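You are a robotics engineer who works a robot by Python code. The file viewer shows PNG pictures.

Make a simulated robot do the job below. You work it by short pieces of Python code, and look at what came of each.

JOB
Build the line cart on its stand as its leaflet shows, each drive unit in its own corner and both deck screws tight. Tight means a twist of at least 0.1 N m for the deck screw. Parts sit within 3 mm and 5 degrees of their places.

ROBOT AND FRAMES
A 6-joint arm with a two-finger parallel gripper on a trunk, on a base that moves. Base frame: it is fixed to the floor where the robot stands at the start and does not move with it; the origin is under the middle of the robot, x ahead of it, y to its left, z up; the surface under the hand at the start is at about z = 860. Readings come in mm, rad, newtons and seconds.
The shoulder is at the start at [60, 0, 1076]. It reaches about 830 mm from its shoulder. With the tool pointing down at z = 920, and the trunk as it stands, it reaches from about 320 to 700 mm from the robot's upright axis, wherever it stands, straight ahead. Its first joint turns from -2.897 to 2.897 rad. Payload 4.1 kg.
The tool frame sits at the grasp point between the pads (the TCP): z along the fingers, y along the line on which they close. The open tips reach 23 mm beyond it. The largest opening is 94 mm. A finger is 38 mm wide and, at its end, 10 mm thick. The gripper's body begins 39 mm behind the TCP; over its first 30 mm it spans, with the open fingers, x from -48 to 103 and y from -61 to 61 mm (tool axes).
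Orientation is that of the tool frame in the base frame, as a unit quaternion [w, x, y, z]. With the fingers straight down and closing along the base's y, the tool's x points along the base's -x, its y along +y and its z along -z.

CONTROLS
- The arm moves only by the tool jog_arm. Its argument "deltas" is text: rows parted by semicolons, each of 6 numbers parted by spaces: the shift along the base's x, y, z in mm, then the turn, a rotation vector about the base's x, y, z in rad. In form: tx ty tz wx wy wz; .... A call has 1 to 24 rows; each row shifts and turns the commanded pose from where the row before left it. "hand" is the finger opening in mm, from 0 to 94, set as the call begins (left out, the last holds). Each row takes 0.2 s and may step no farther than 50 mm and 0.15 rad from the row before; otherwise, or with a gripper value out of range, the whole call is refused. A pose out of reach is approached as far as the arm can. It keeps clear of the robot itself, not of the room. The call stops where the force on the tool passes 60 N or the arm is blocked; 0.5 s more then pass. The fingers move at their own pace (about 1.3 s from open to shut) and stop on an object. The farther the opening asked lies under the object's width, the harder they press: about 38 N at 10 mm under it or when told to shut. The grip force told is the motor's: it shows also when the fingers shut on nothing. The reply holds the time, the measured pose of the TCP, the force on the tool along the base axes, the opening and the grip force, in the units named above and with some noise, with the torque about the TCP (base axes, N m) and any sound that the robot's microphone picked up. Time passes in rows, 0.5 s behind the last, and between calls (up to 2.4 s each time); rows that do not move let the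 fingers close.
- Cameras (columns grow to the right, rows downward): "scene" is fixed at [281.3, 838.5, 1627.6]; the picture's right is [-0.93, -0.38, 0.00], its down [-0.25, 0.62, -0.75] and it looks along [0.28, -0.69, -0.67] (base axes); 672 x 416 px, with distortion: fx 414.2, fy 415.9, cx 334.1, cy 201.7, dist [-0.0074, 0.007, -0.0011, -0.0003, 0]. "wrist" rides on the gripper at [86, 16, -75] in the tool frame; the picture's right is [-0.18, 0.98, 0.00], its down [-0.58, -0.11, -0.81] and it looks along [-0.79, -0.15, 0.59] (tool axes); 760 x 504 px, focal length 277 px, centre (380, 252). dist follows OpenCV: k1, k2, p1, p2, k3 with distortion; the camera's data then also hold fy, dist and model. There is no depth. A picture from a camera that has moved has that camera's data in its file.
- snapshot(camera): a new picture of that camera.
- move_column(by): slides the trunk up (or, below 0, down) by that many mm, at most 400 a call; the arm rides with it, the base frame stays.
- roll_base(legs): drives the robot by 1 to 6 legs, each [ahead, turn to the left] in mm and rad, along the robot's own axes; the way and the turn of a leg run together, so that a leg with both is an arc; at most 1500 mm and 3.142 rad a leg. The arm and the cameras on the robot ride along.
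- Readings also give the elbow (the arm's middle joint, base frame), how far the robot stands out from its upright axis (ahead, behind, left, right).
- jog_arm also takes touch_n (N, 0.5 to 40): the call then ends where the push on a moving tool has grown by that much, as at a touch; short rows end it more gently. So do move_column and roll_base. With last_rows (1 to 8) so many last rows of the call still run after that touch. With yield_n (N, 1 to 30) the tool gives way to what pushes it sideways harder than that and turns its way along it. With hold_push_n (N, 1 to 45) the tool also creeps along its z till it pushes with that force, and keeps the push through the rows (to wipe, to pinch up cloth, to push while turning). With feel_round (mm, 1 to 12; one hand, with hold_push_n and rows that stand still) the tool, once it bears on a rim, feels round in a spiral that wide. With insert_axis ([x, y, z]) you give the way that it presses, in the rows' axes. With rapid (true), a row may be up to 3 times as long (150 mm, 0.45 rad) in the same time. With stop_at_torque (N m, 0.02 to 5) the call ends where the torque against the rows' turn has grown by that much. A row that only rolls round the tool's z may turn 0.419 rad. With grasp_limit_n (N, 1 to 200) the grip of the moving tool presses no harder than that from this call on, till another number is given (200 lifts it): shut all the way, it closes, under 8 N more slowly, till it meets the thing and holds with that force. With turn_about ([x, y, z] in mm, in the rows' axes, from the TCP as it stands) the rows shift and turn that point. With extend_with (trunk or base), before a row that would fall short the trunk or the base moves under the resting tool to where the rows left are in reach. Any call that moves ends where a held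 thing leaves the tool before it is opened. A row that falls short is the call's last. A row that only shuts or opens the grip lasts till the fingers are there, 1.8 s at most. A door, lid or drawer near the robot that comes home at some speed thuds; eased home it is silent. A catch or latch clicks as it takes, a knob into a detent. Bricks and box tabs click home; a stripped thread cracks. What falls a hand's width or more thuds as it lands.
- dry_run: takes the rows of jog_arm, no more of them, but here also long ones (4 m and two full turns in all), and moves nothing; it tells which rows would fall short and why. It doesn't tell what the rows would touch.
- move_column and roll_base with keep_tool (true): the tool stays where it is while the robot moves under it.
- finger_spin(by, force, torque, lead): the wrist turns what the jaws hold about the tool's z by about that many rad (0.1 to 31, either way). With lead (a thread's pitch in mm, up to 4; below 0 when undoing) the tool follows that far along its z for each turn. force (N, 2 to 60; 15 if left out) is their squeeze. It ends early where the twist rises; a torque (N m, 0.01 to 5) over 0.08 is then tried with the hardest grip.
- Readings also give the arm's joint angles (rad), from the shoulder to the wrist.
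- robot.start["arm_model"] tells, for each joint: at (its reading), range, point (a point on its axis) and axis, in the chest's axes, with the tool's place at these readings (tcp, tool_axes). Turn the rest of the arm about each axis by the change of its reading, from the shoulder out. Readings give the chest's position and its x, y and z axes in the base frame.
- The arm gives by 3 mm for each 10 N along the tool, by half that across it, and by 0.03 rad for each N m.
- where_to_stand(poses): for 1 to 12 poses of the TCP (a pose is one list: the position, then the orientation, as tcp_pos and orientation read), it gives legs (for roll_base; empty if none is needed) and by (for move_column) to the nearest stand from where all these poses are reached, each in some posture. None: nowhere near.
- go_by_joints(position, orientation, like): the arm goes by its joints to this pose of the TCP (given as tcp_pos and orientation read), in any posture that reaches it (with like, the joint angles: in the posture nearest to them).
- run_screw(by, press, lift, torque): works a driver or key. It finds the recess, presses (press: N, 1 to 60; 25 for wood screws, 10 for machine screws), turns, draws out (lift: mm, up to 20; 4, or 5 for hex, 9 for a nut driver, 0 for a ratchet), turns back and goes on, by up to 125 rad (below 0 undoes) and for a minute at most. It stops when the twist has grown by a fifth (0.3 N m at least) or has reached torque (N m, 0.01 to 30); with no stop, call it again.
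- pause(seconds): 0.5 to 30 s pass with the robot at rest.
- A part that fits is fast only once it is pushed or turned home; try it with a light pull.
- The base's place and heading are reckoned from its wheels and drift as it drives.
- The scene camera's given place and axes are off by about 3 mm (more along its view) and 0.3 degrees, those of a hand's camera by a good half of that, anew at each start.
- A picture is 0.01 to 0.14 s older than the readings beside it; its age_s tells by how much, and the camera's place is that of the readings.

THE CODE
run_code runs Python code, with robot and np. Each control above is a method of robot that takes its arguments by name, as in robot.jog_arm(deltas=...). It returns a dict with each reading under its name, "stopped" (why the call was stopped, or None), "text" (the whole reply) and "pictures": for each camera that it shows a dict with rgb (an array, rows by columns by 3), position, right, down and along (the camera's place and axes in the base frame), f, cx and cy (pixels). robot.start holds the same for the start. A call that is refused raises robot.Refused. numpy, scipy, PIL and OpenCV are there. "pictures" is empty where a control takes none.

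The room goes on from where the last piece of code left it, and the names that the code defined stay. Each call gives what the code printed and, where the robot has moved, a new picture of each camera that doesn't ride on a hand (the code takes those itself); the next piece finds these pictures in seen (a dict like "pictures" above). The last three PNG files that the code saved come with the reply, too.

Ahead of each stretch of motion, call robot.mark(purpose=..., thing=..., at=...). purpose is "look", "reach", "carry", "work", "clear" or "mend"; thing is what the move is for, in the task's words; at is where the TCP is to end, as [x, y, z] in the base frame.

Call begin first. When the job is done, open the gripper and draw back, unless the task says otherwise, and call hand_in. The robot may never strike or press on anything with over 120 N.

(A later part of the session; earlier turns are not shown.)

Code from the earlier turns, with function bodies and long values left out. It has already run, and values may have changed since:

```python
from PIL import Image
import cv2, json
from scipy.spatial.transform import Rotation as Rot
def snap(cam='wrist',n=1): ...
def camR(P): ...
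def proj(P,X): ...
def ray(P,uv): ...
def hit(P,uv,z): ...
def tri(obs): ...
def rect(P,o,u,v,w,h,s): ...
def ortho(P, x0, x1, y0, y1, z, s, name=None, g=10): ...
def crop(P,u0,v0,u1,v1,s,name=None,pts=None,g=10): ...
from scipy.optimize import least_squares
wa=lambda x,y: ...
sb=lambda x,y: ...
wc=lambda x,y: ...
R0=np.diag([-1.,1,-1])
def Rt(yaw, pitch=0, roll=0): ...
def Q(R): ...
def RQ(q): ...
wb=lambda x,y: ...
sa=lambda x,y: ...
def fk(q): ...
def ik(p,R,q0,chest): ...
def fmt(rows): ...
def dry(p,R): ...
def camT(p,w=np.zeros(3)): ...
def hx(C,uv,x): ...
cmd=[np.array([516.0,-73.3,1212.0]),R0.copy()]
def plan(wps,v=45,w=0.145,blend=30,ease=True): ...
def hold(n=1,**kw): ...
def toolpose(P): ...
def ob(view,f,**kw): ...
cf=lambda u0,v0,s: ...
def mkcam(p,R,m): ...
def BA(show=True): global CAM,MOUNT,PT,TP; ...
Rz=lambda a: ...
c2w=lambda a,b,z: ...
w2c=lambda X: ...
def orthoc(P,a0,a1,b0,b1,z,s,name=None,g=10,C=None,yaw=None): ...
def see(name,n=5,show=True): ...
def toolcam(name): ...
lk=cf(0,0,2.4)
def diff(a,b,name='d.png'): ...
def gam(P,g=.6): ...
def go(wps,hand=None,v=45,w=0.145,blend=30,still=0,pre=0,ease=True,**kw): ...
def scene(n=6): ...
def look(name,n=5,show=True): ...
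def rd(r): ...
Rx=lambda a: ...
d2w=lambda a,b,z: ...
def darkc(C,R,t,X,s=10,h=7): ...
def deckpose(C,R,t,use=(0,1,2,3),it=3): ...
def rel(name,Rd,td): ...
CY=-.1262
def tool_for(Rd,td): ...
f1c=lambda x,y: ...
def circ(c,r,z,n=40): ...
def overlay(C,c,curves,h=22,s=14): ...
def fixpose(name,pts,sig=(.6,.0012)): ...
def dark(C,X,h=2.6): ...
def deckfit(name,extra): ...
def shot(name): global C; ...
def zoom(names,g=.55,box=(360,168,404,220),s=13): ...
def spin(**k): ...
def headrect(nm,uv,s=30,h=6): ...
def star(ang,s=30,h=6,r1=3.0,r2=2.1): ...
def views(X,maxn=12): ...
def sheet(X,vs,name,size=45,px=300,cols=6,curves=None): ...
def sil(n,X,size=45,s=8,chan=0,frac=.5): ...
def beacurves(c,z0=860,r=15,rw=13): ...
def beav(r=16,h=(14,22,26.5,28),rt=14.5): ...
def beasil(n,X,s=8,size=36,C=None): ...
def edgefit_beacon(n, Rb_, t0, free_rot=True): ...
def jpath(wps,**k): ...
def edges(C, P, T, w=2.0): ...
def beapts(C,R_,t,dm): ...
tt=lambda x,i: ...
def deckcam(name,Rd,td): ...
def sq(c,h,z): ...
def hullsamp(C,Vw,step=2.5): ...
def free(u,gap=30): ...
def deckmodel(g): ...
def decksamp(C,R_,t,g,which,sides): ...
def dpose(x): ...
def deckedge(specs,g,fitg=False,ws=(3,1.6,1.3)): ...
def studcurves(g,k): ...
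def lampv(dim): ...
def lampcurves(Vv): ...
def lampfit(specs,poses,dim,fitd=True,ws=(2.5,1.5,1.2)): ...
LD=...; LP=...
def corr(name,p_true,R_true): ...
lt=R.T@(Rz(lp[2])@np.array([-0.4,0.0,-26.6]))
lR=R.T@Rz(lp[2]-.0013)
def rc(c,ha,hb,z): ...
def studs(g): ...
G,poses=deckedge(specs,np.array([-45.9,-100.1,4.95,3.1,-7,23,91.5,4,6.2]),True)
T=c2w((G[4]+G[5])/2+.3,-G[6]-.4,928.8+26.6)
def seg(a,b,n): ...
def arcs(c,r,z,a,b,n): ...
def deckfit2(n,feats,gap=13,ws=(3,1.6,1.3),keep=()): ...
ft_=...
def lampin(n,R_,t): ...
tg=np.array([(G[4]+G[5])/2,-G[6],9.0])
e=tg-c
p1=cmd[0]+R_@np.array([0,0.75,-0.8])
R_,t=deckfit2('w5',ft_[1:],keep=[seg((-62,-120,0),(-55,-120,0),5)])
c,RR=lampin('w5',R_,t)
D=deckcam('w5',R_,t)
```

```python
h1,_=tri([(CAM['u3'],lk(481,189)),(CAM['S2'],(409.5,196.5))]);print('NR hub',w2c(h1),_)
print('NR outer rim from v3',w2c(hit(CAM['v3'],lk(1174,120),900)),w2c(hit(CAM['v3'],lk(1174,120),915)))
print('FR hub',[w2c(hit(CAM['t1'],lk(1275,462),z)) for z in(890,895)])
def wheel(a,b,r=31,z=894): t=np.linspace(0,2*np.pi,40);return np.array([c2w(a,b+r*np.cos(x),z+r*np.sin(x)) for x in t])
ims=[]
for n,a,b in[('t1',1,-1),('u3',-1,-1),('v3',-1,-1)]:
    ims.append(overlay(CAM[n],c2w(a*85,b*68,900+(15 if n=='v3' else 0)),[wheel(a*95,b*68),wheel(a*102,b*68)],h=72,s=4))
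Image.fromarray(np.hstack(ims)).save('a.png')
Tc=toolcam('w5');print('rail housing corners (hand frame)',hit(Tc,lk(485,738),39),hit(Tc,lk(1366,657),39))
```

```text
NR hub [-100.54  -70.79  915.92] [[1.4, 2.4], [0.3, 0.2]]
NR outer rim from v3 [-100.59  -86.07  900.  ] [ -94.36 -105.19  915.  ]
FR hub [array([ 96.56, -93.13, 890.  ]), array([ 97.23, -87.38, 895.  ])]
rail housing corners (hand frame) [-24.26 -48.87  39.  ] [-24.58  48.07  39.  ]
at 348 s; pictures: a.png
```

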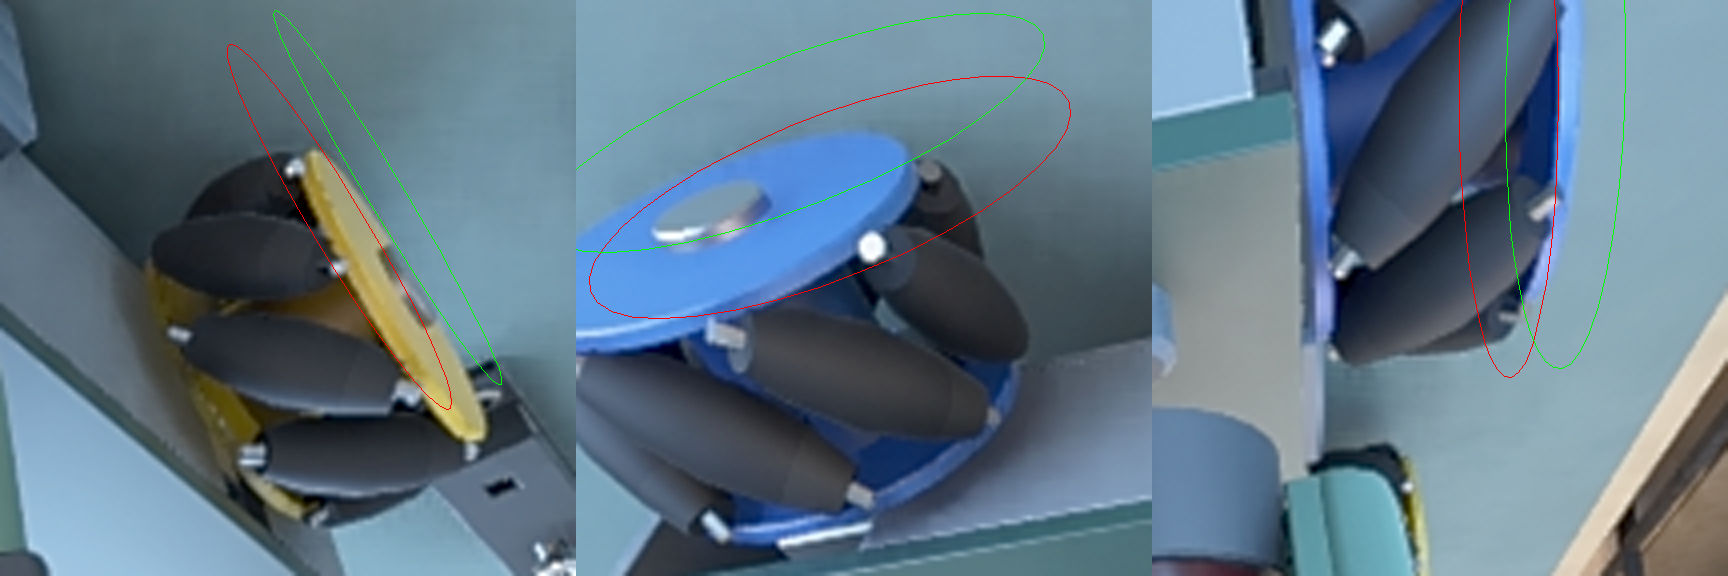

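```python
robot.mark(purpose='clear',thing='right lamp bar',at=[517,-25,990])
r=hold(1,hand=28)
assert 'pop' not in r['text']
Rbias=TP['w4'][1]@cmd[1].T
RL=Rbias.T@Rt(LP[0][2]);pl=np.r_[LP[0][:2],886.6]-[.8,2.5,0]
robot.mark(purpose='reach',thing='left lamp bar',at=[688.6,71.6,886.6])
r=go([(cmd[0]+[0,0,38],None),(np.r_[pl[:2],985],RL),(pl+[0,0,32],None)],v=30,w=.2,rapid=True,blend=22)
C=see('x1')
_,lp=lampfit([(0,'x1')],[LP[0]],LD,False);lp=lp[0]
Image.fromarray(overlay(C,[*lp[:2],868],lampcurves(lampv(LD)@Rz(lp[2]).T+[*lp[:2],860]),h=60,s=6)).save('b.png')
print(TP['x1'][0],(np.r_[lp[:2],860]-TP['x1'][0])@Rz(lp[2]))
```

```text
t 348.8 p [516.3, -25.0, 952.5] ypr [-0.124, 0.004, -0.0] F [0.0, -1.2, 0.4] M [-0.01, 0.0, 0.01] gap 28.3 0.1
   >> mean force: [-0.39, -0.04, 1.41]
t 351.8 p [689.3, 71.6, 919.6] ypr [1.317, 0.009, 0.005] F [-0.1, 0.6, -0.3] M [-0.04, 0.02, -0.01] gap 28.3 0.1
   rows 12 cmd [687.84  69.06 918.6 ] fk [690.21  70.5  918.7 ]
   cam in tool [ 87.17  17.57 -72.93] vs cmd [ 83.92  16.77 -74.46] chest [ 112.1    1.7 1079.7]
   pose-cmd [1.33 2.35 0.34] [-4.27  7.27 -5.75]
   dim [49.96 14.18 12.88 17.13  2.93] poses [687.999, 71.625, 1.315] offs [ 0.   -0.   -0.01] 0.09912343291072592
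[689.17  71.41 918.94] [ -0.09   1.19 -58.94]
at 352 s; pictures: scene, look.png, b.png
```

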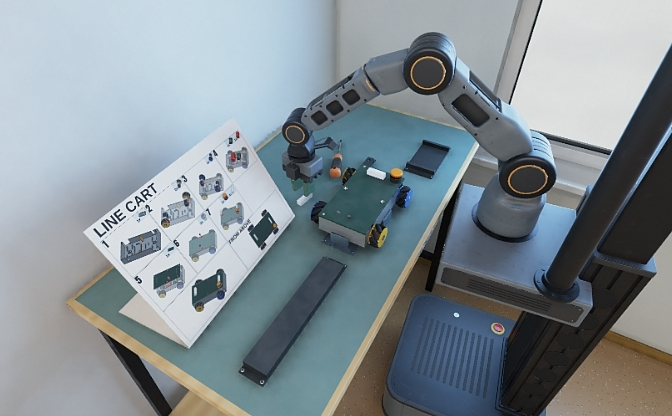

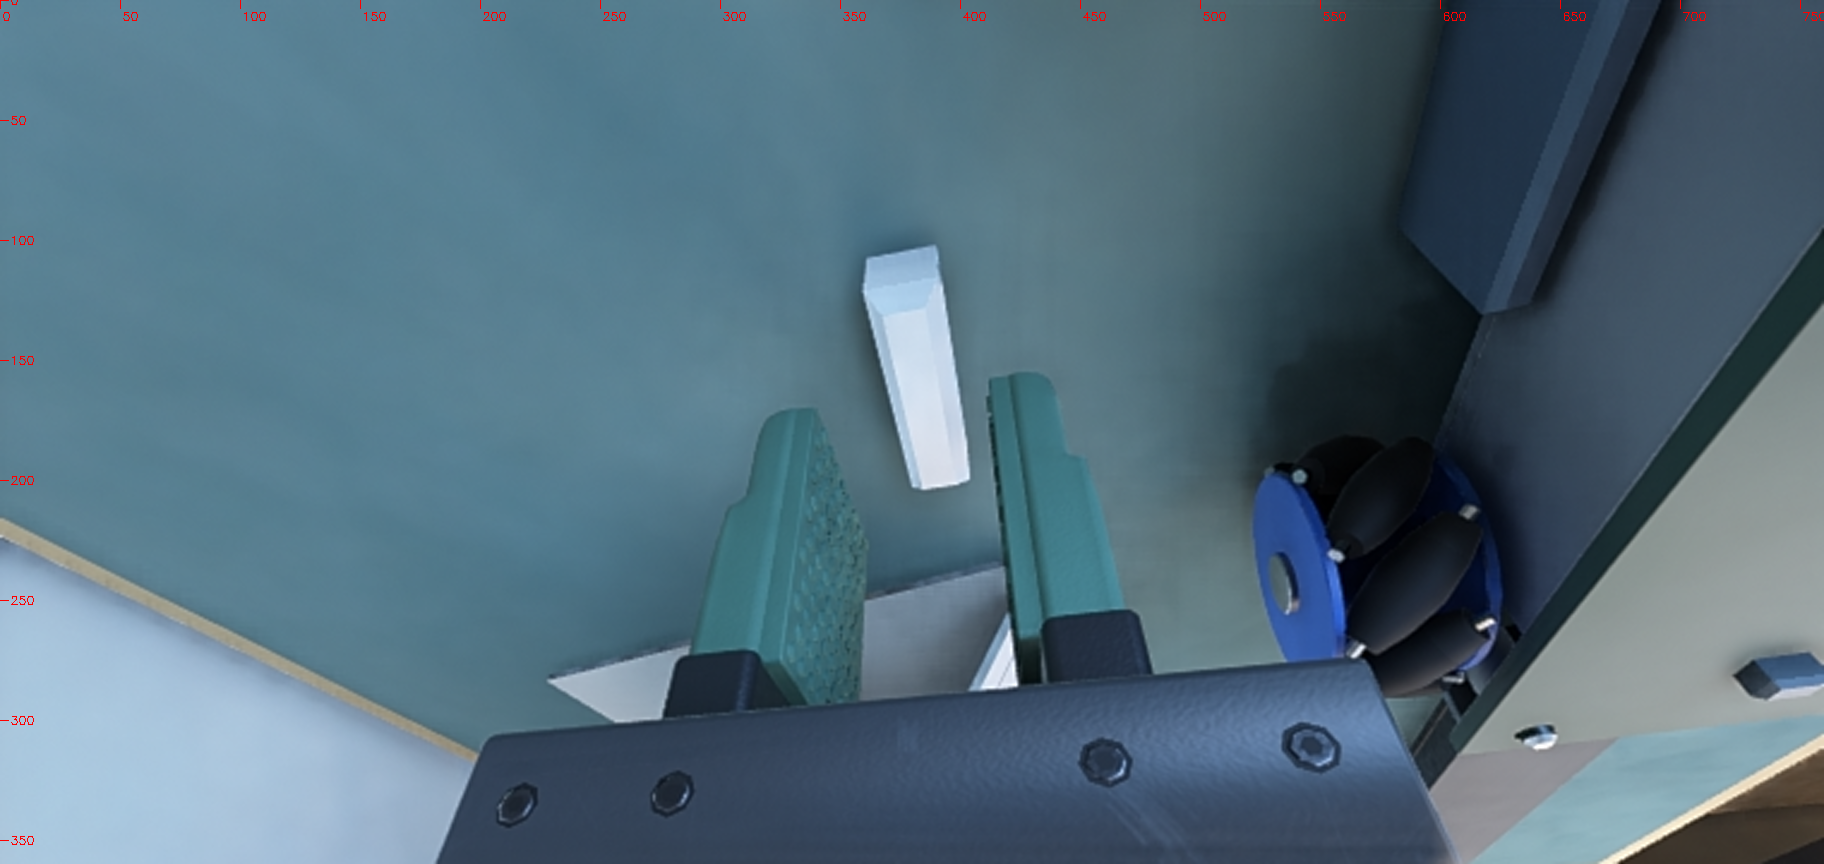

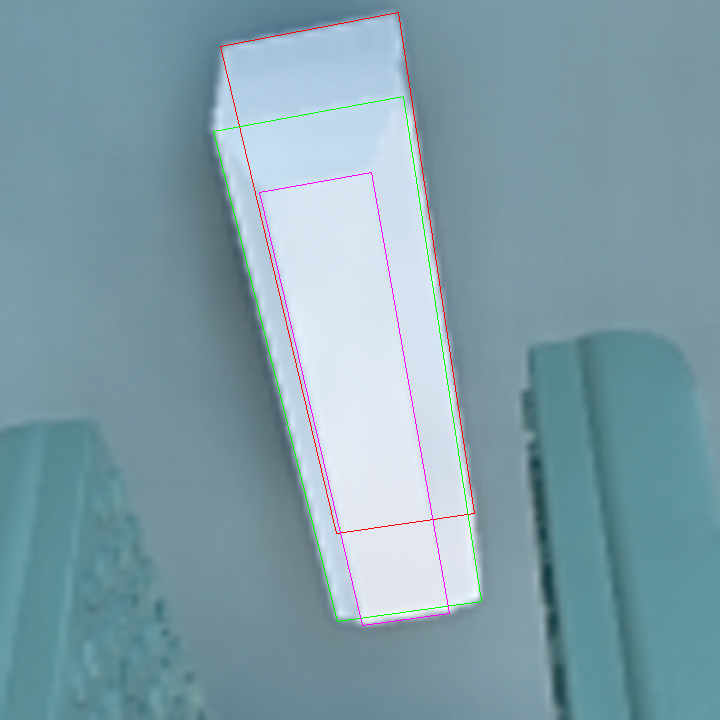

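```python
pc,Rc=corr('x1',[*lp[:2],886.8],Rt(lp[2]))
r=go([(pc,Rc)],v=8,touch_n=6)
assert not r['stopped'] and abs(r['contact_force'][2])<3
r=hold(1,hand=0)
C=see('x2',show=False);p,R=TP['x2'];print(p,Rot.from_matrix(R@Rt(lp[2]).T).as_rotvec()*1000,(np.r_[lp[:2],860]-p)@Rz(lp[2]))
Image.fromarray(np.hstack([overlay(C,[*lp[:2],868],lampcurves(lampv(LD)@Rz(lp[2]).T+[*lp[:2],860]),h=65,s=6)]+[overlay(toolcam(n),[0,0,-18],lampcurves((lampv(LD)@lR.T+lt)@R0.T),h=65,s=6)[:,150:630] for n in['w2','x2']])).save('b.png')
```

```text
t 353.6 p [689.3, 72.3, 887.0] ypr [1.317, -0.004, 0.005] F [0.5, 0.2, 0.3] M [0.0, 0.0, -0.03] gap 28.3 0.1
   rows 6 cmd [686.67  69.27 886.46] fk [689.34  70.05 886.23]
t 354.4 p [689.3, 72.5, 887.0] ypr [1.317, -0.004, 0.005] F [-0.9, -0.6, 0.3] M [0.04, -0.01, -0.04] gap 13.3 38.7
   >> mean force: [0.01, -0.02, 0.18]
   cam in tool [ 87.05  17.99 -74.14] vs cmd [ 83.03  15.8  -75.03] chest [ 112.     1.7 1079.7]
   pose-cmd [2.11 2.63 0.31] [-1.5  11.34 -5.46]
[688.77  71.91 886.77] [2.74 4.01 0.24] [ -0.47   0.68 -26.77]
at 354 s; pictures: scene, b.png
```

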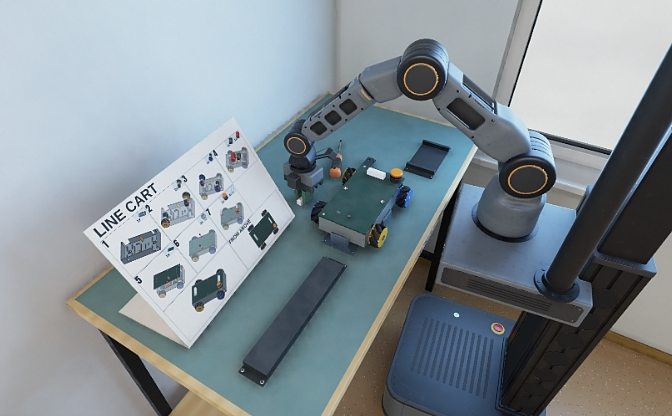

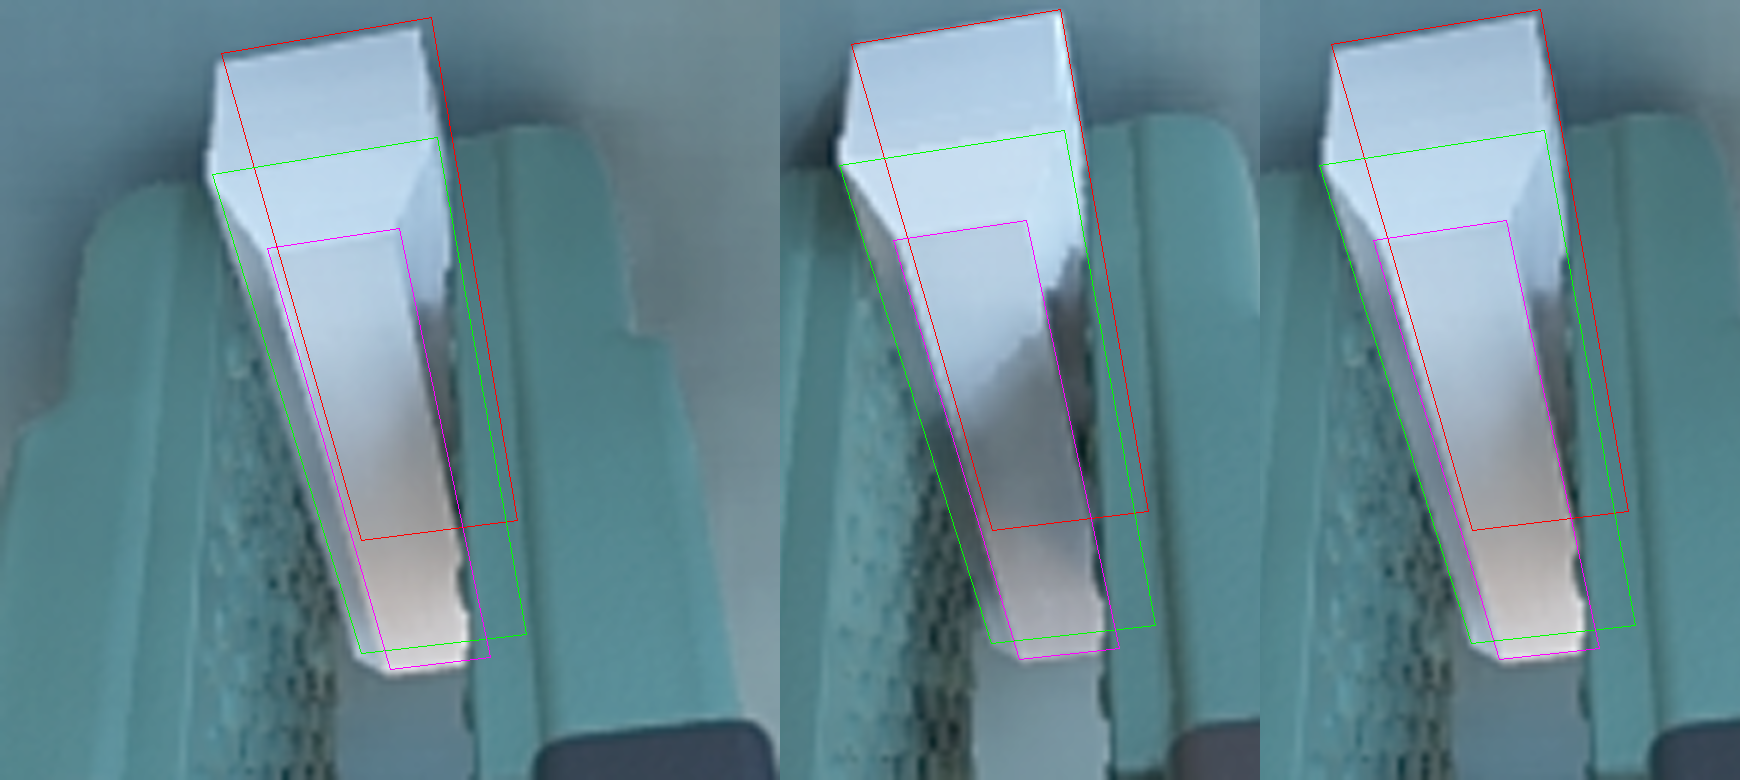

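```python
lt=R.T@(Rz(lp[2])@np.array([0.05,0.05,-26.7]));lR=R.T@Rz(lp[2])
tg=np.array([(G[4]+G[5])/2,G[6],9.0]);T=c2w(tg[0]+.5,tg[1]-.4,928.8+26.7)
robot.mark(purpose='carry',thing='left lamp bar',at=T.round(1).tolist())
Rq=Rbias.T@Rz(CY-.003)@lR.T;ph=T+[0,0,19]-[0.9,2.7,0]
r=go([(np.r_[cmd[0][:2],990],None),(np.r_[ph[:2],990],Rq),(ph,None)],v=30,w=.2,rapid=True,blend=20)
C=see('x3',show=False)
fl=[seg((-60,120,0),(62,120,0),40),seg((65,-60,0),(65,60,0),40),seg((-65,-20,0),(-65,115,0),30)]
R_,t=deckfit2('x3',fl,keep=[seg((-10.8,89.2,0),(-10.8,93.2,0),5),seg((-10.8,88.15,1),(-10.8,88.15,4),4)]);c,RR=lampin('x3',R_,t);D=deckcam('x3',R_,t)
Image.fromarray(overlay(D,c+[-4,0,3],studcurves(G,3)[:2]+lampcurves(lampv(LD)@RR.T+c),h=66,s=6)).save('b.png')
```

```text
t 357.3 p [541.3, 157.1, 974.9] ypr [-0.13, 0.002, 0.006] F [1.0, -0.3, 0.0] M [0.0, 0.0, 0.01] gap 13.3 37.8
   rows 13 cmd [539.   153.18 974.5 ] fk [542.06 155.33 974.4 ]
   cam in tool [ 87.22  15.16 -73.3 ] vs cmd [ 85.01  19.28 -74.21] chest [ 112.2    1.7 1079.7]
   pose-cmd [2.6  3.01 0.03] [ 6.44  4.2  -3.76]
   deck [  0.64   0.18 928.97] [-0.    0.01  5.42] 0.18736724079081202 62
lamp in deck [10.12 91.14 18.86] rot [ 1.32  4.08 -9.04]
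at 357 s; pictures: scene, look.png, b.png
```

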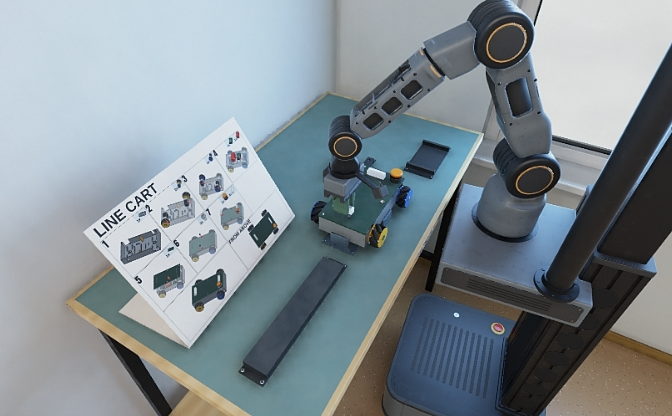

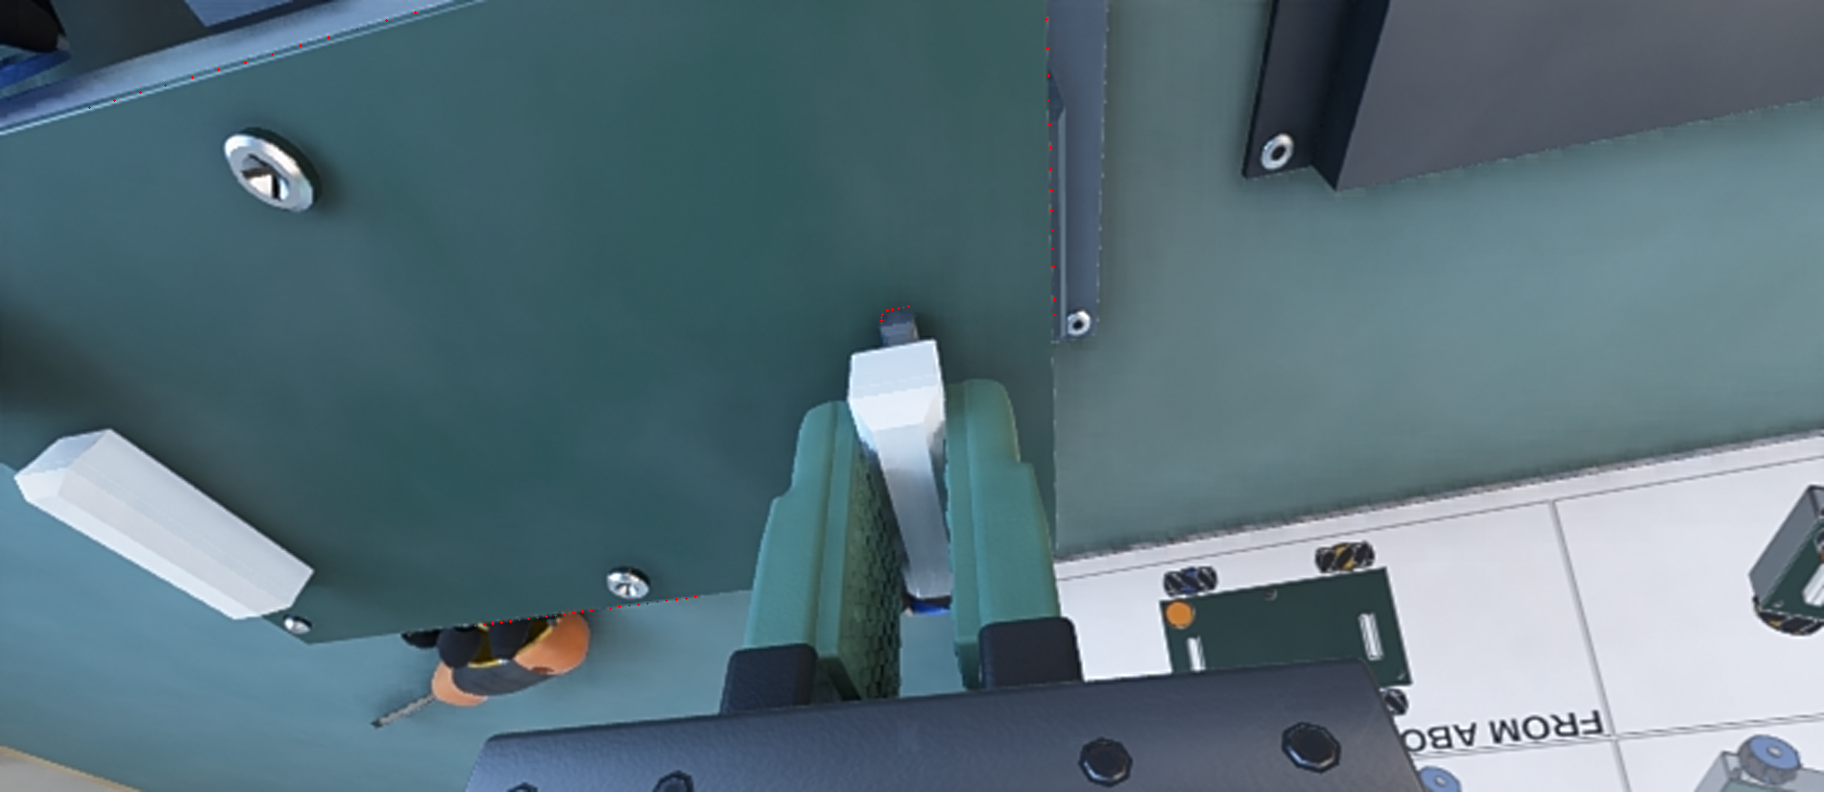

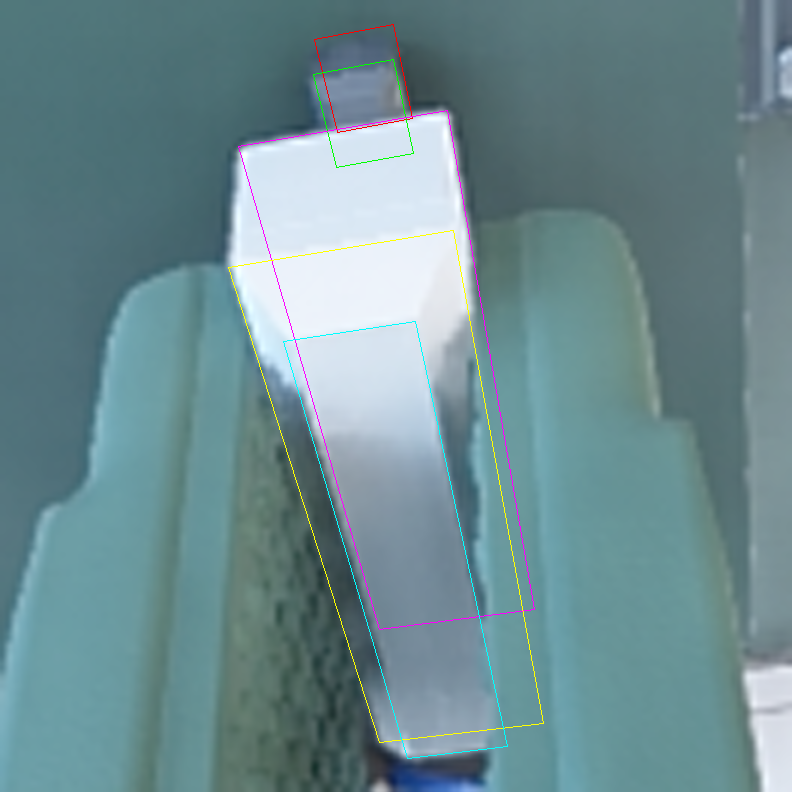

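```python
fl=[seg((-60,120,0),(62,120,0),40),seg((65,-118,0),(65,60,0),50),seg((-14,-84.1,0),(30,-84.1,0),12),seg((-16.8,-96,0),(-16.8,-86,0),5)]
R_,t=deckfit2('x3',fl,keep=[seg((-10.8,89.2,4.7),(-10.8,93.2,4.7),5),seg((-10.8,88.15,1),(-10.8,88.15,4),4),seg((-5,120,0),(40,120,0),15)]);c,RR=lampin('x3',R_,t);D=deckcam('x3',R_,t)
a=overlay(D,(-7,91,3),studcurves(G,3)[:2],h=25,s=10)
b=overlay(D,(-53,0,2),[circ((-53,0),5.5,0),circ((-53,0),4.5,4.2)],h=25,s=10)
d=overlay(D,(53,0,2),[circ((53,0),5.5,0),circ((53,0),4.5,4.2)],h=25,s=10)
Image.fromarray(np.hstack([a,b,d])).save('b.png')
```

```text
deck [  0.59  -0.12 928.97] [-0.38 -0.25 -2.54] 0.2074833690612243 93
lamp in deck [ 9.45 91.5  18.89] rot [ 1.64  4.39 -1.08]
at 357 s; pictures: look.png, b.png
```

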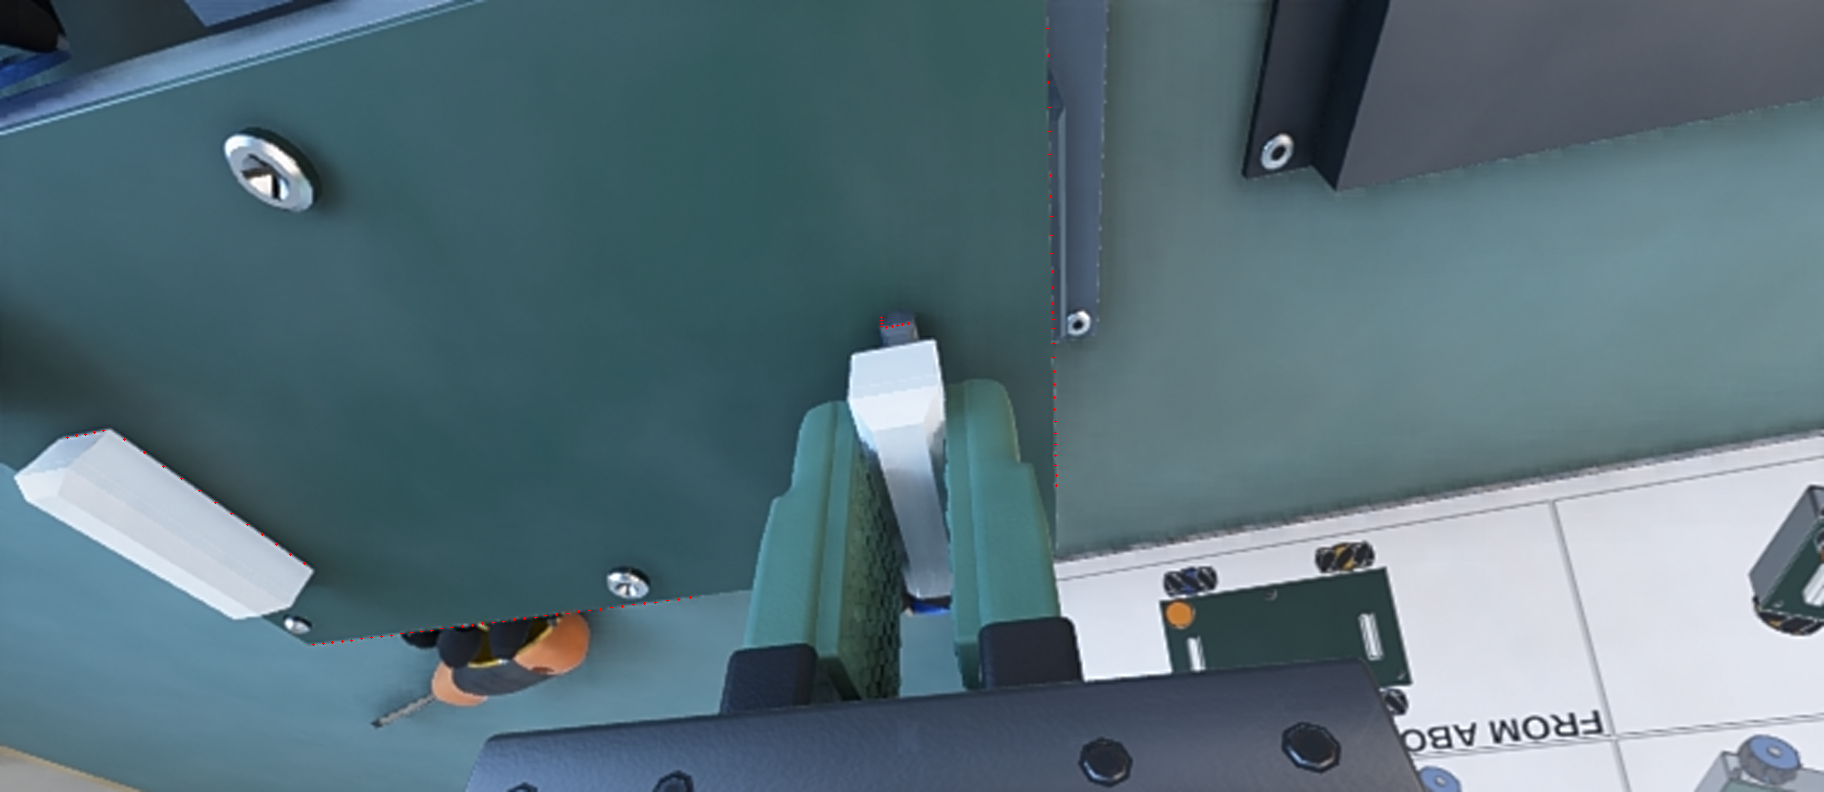

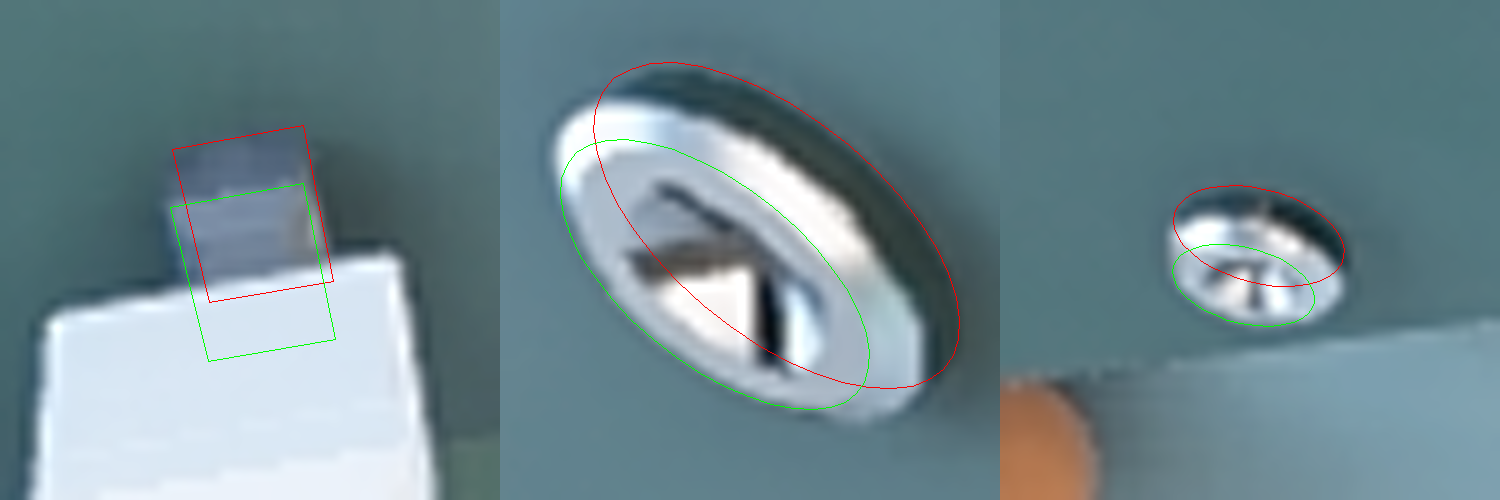

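```python
r=go([(cmd[0]+R_@(tg-c),None)],v=5)
C=see('x4',show=False)
R_,t=deckfit2('x4',fl,keep=[seg((-15,120,0),(30,120,0),15)]);c,RR=lampin('x4',R_,t)
```

```text
t 358.1 p [539.9, 156.1, 964.3] ypr [-0.126, 0.002, 0.006] F [0.0, 0.1, -1.0] M [0.01, -0.01, -0.01] gap 13.3 38.0
   rows 2 cmd [537.7  153.   964.61] fk [540.17 155.36 963.98]
   cam in tool [ 87.81  15.84 -74.9 ] vs cmd [ 85.64  18.78 -75.11] chest [ 112.     1.7 1079.7]
   pose-cmd [ 2.16  2.74 -0.08] [ 6.86  4.02 -1.79]
   deck [  1.31  -0.1  929.01] [-0.22  0.12 -4.17] 0.2076542872143385 82
lamp in deck [ 6.9  90.83  8.84] rot [1.98 3.89 2.52]
at 358 s; pictures: scene, look.png
```

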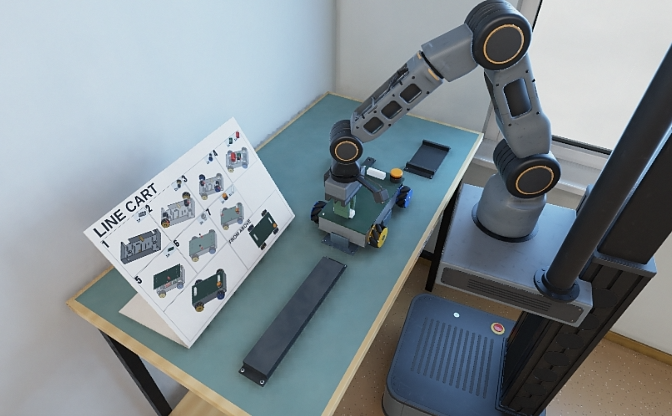

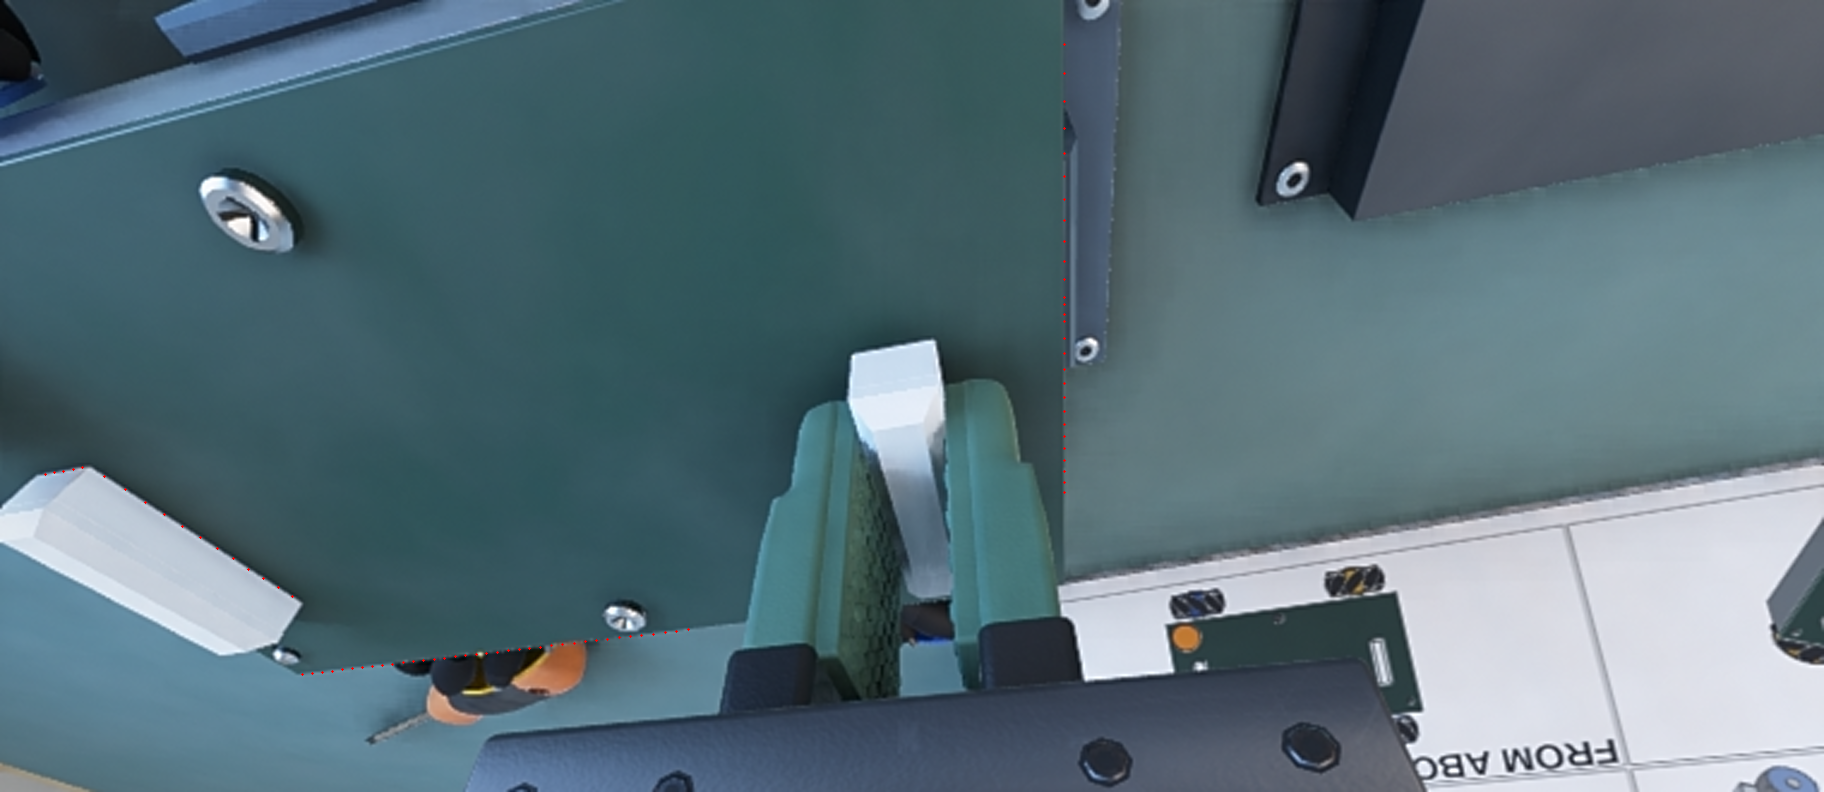

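```python
fl2=fl+[seg((-65,-25,0),(-65,30,0),20)]
R3,t3=deckfit2('x3',fl,keep=[seg((-10.8,89.2,4.7),(-10.8,93.2,4.7),5),seg((-10.8,88.15,1),(-10.8,88.15,4),4),seg((-5,120,0),(40,120,0),15)])
dl=[]
for xy in [(1277,152),(1078,324)]:
    X=hit(CAM['x3'],lk(*xy),865.8)
    a=(hit(CAM['x3'],dark(CAM['x3'],X)[1],865.8)-t3)@R3;b=(hit(CAM['x4'],dark(CAM['x4'],X)[1],865.8)-t)@R_;dl.append(b-a);print(a,b)
dl=np.mean(dl,0);e=tg-(c-dl*.5);print(dl,e)
assert np.abs(e[:2]).max()<1.5
robot.mark(purpose='work',thing='left lamp bar',at=T.round(1).tolist())
p1=cmd[0]+R_@np.array([e[0]*.8,e[1]*.8,-0.8])
r=go([(p1,None),(p1+[0,0,-c[2]+0.8-2.6],None)],v=1.8,touch_n=12,ease=False,blend=0.5)
C=see('x5',show=False)
R_,t=deckfit2('x5',fl,keep=[seg((-25,120,0),(20,120,0),15)]);c,RR=lampin('x5',R_,t);D=deckcam('x5',R_,t)
Image.fromarray(overlay(D,c+[0,0,8],lampcurves(lampv(LD)+[*tg[:2],0]),h=66,s=6)).save('b.png')
```

```text
deck [  0.59  -0.12 928.97] [-0.38 -0.25 -2.54] 0.2074833690612243 93
[  2.46 181.81 -63.1 ] [  2.02 182.13 -63.17]
[ 38.77 134.85 -63.13] [ 38.44 135.06 -63.17]
[-0.39  0.26 -0.05] [1.08 0.46 0.13]
t 359.7 p [538.8, 156.6, 956.5] ypr [-0.128, 0.001, 0.01] F [-1.2, 1.2, 6.0] M [0.08, 0.01, -0.01] gap 13.3 37.2
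   >> heard: snap
   rows 7 cmd [538.6  153.25 953.17] fk [541.28 155.09 955.13]
   cam in tool [ 86.95  13.94 -73.11] vs cmd [ 86.9   16.76 -76.85] chest [ 111.6    1.6 1079.9]
   pose-cmd [1.08 2.13 2.56] [11.83  2.91 -2.89]
   deck [  0.13  -0.7  928.91] [-0.21  0.16 -5.05] 0.10103192894362804 81
lamp in deck [ 7.89 91.2   0.15] rot [7.04 3.38 2.3 ]
at 360 s; pictures: scene, look.png, b.png
```

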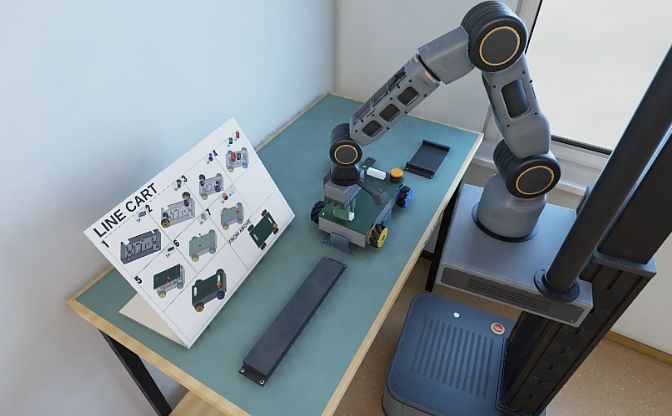

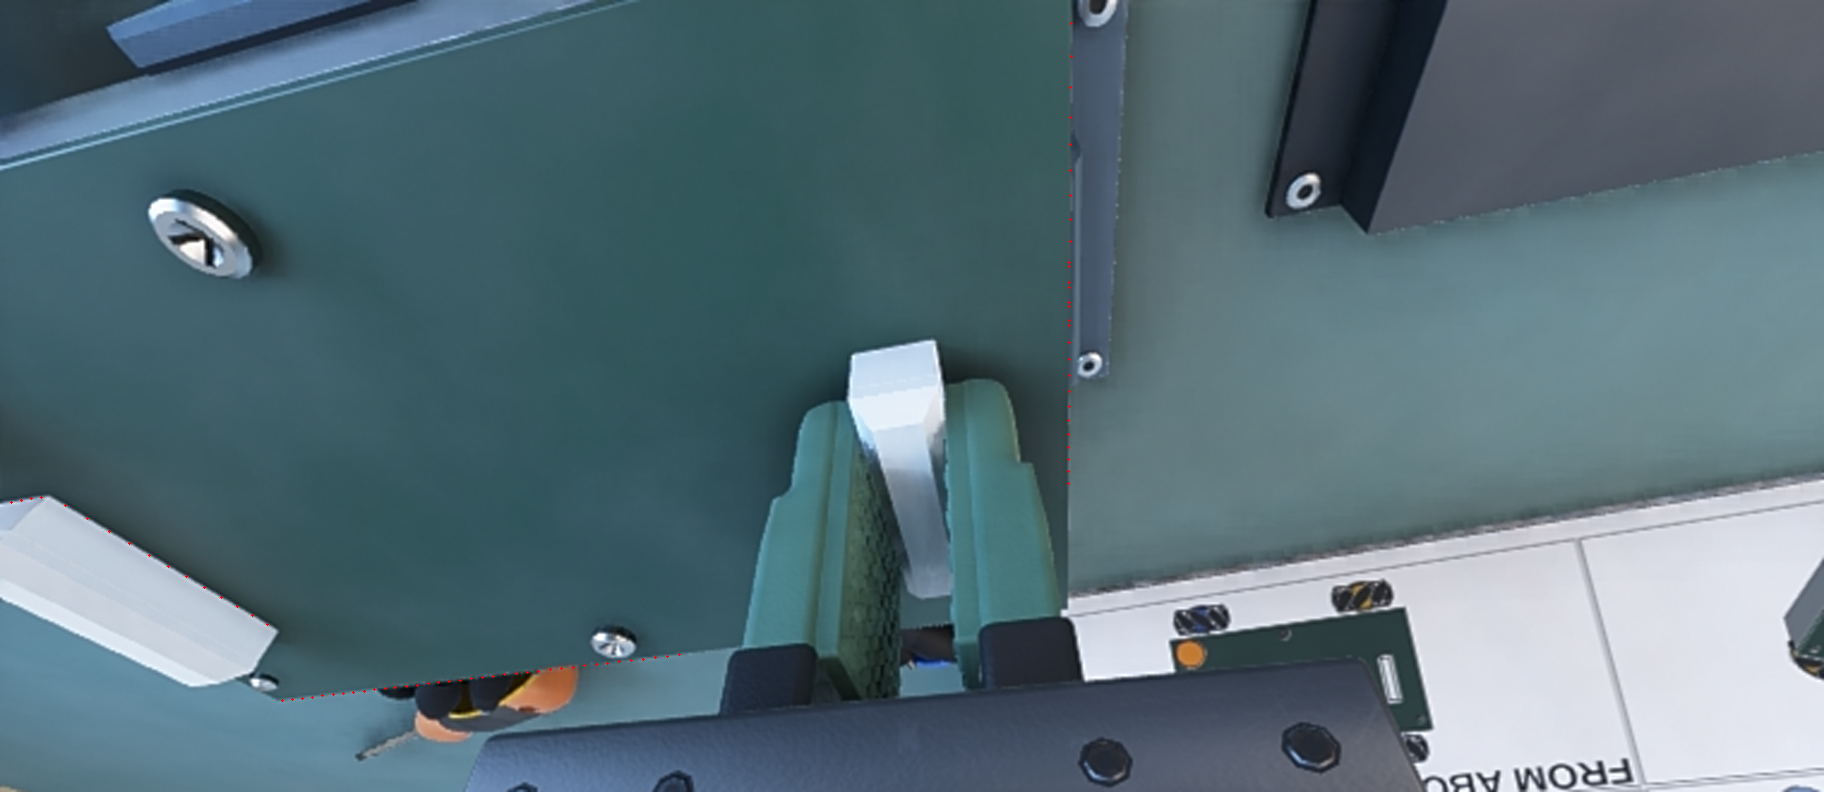

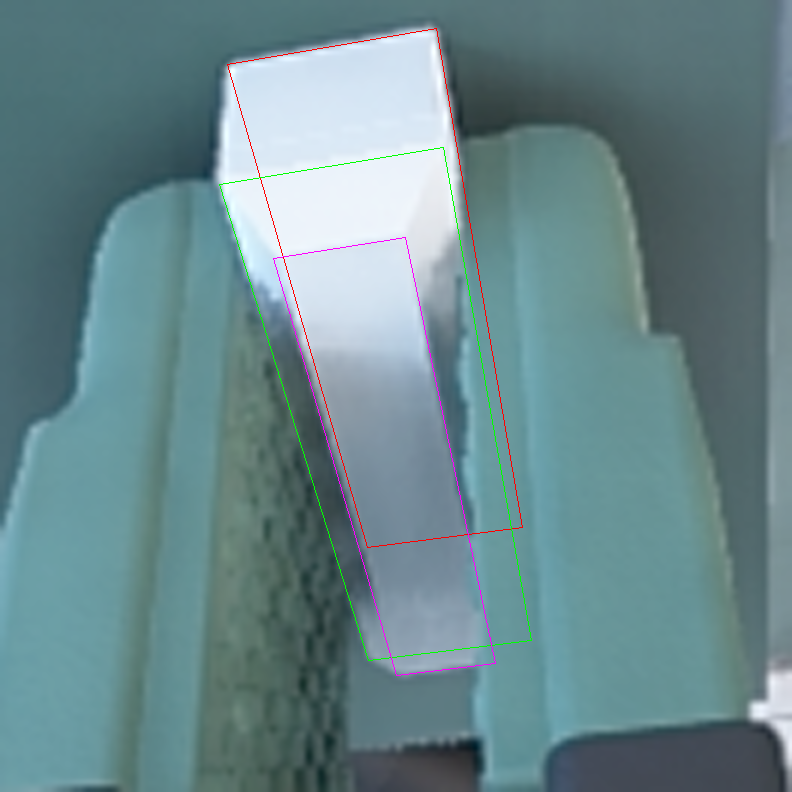

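```python
robot.mark(purpose='clear',thing='left lamp bar',at=[450,80,1090])
r=go([(cmd[0]+[0,0,1.0],None)],v=2,ease=False)
r=hold(1,hand=30)
assert 'pop' not in r['text']
r=go([(cmd[0]+[0,0,50],None),([449,77,1090],None)],v=35,hand=80,blend=25)
C=see('z1',n=8)
P=scene(8);crop(P,290,145,430,265,7,'a.png',g=0)
Image.fromarray(np.hstack([CAM['S']['rgb'],P['rgb']])).resize((1880,582)).save('b.png')
```

```text
t 360.0 p [538.8, 156.6, 956.5] ypr [-0.128, 0.001, 0.01] F [-1.4, 2.0, 5.1] M [0.11, 0.0, 0.0] gap 13.3 37.8
   rows 1 cmd [538.6  153.25 954.17] fk [540.58 154.67 954.62]
t 361.4 p [538.7, 156.7, 956.5] ypr [-0.128, 0.001, 0.016] F [-0.6, -0.4, 0.3] M [-0.01, 0.0, -0.03] gap 30.4 0.0
   >> mean force: [-0.08, -0.24, 0.08]
t 363.2 p [448.6, 79.0, 1090.4] ypr [-0.13, 0.004, 0.004] F [-0.2, -0.1, 0.4] M [0.0, -0.01, -0.02] gap 79.8 0.1
   rows 7 cmd [ 449.   77. 1090.] fk [ 450.87   78.26 1090.46]
   cam in tool [ 86.47  15.93 -74.17] vs cmd [ 86.55  17.96 -75.22] chest [ 111.9    1.6 1079.7]
   pose-cmd [0.7  1.62 0.54] [ 5.59  4.86 -6.07]
at 363 s; pictures: scene, look.png, a.png, b.png
```

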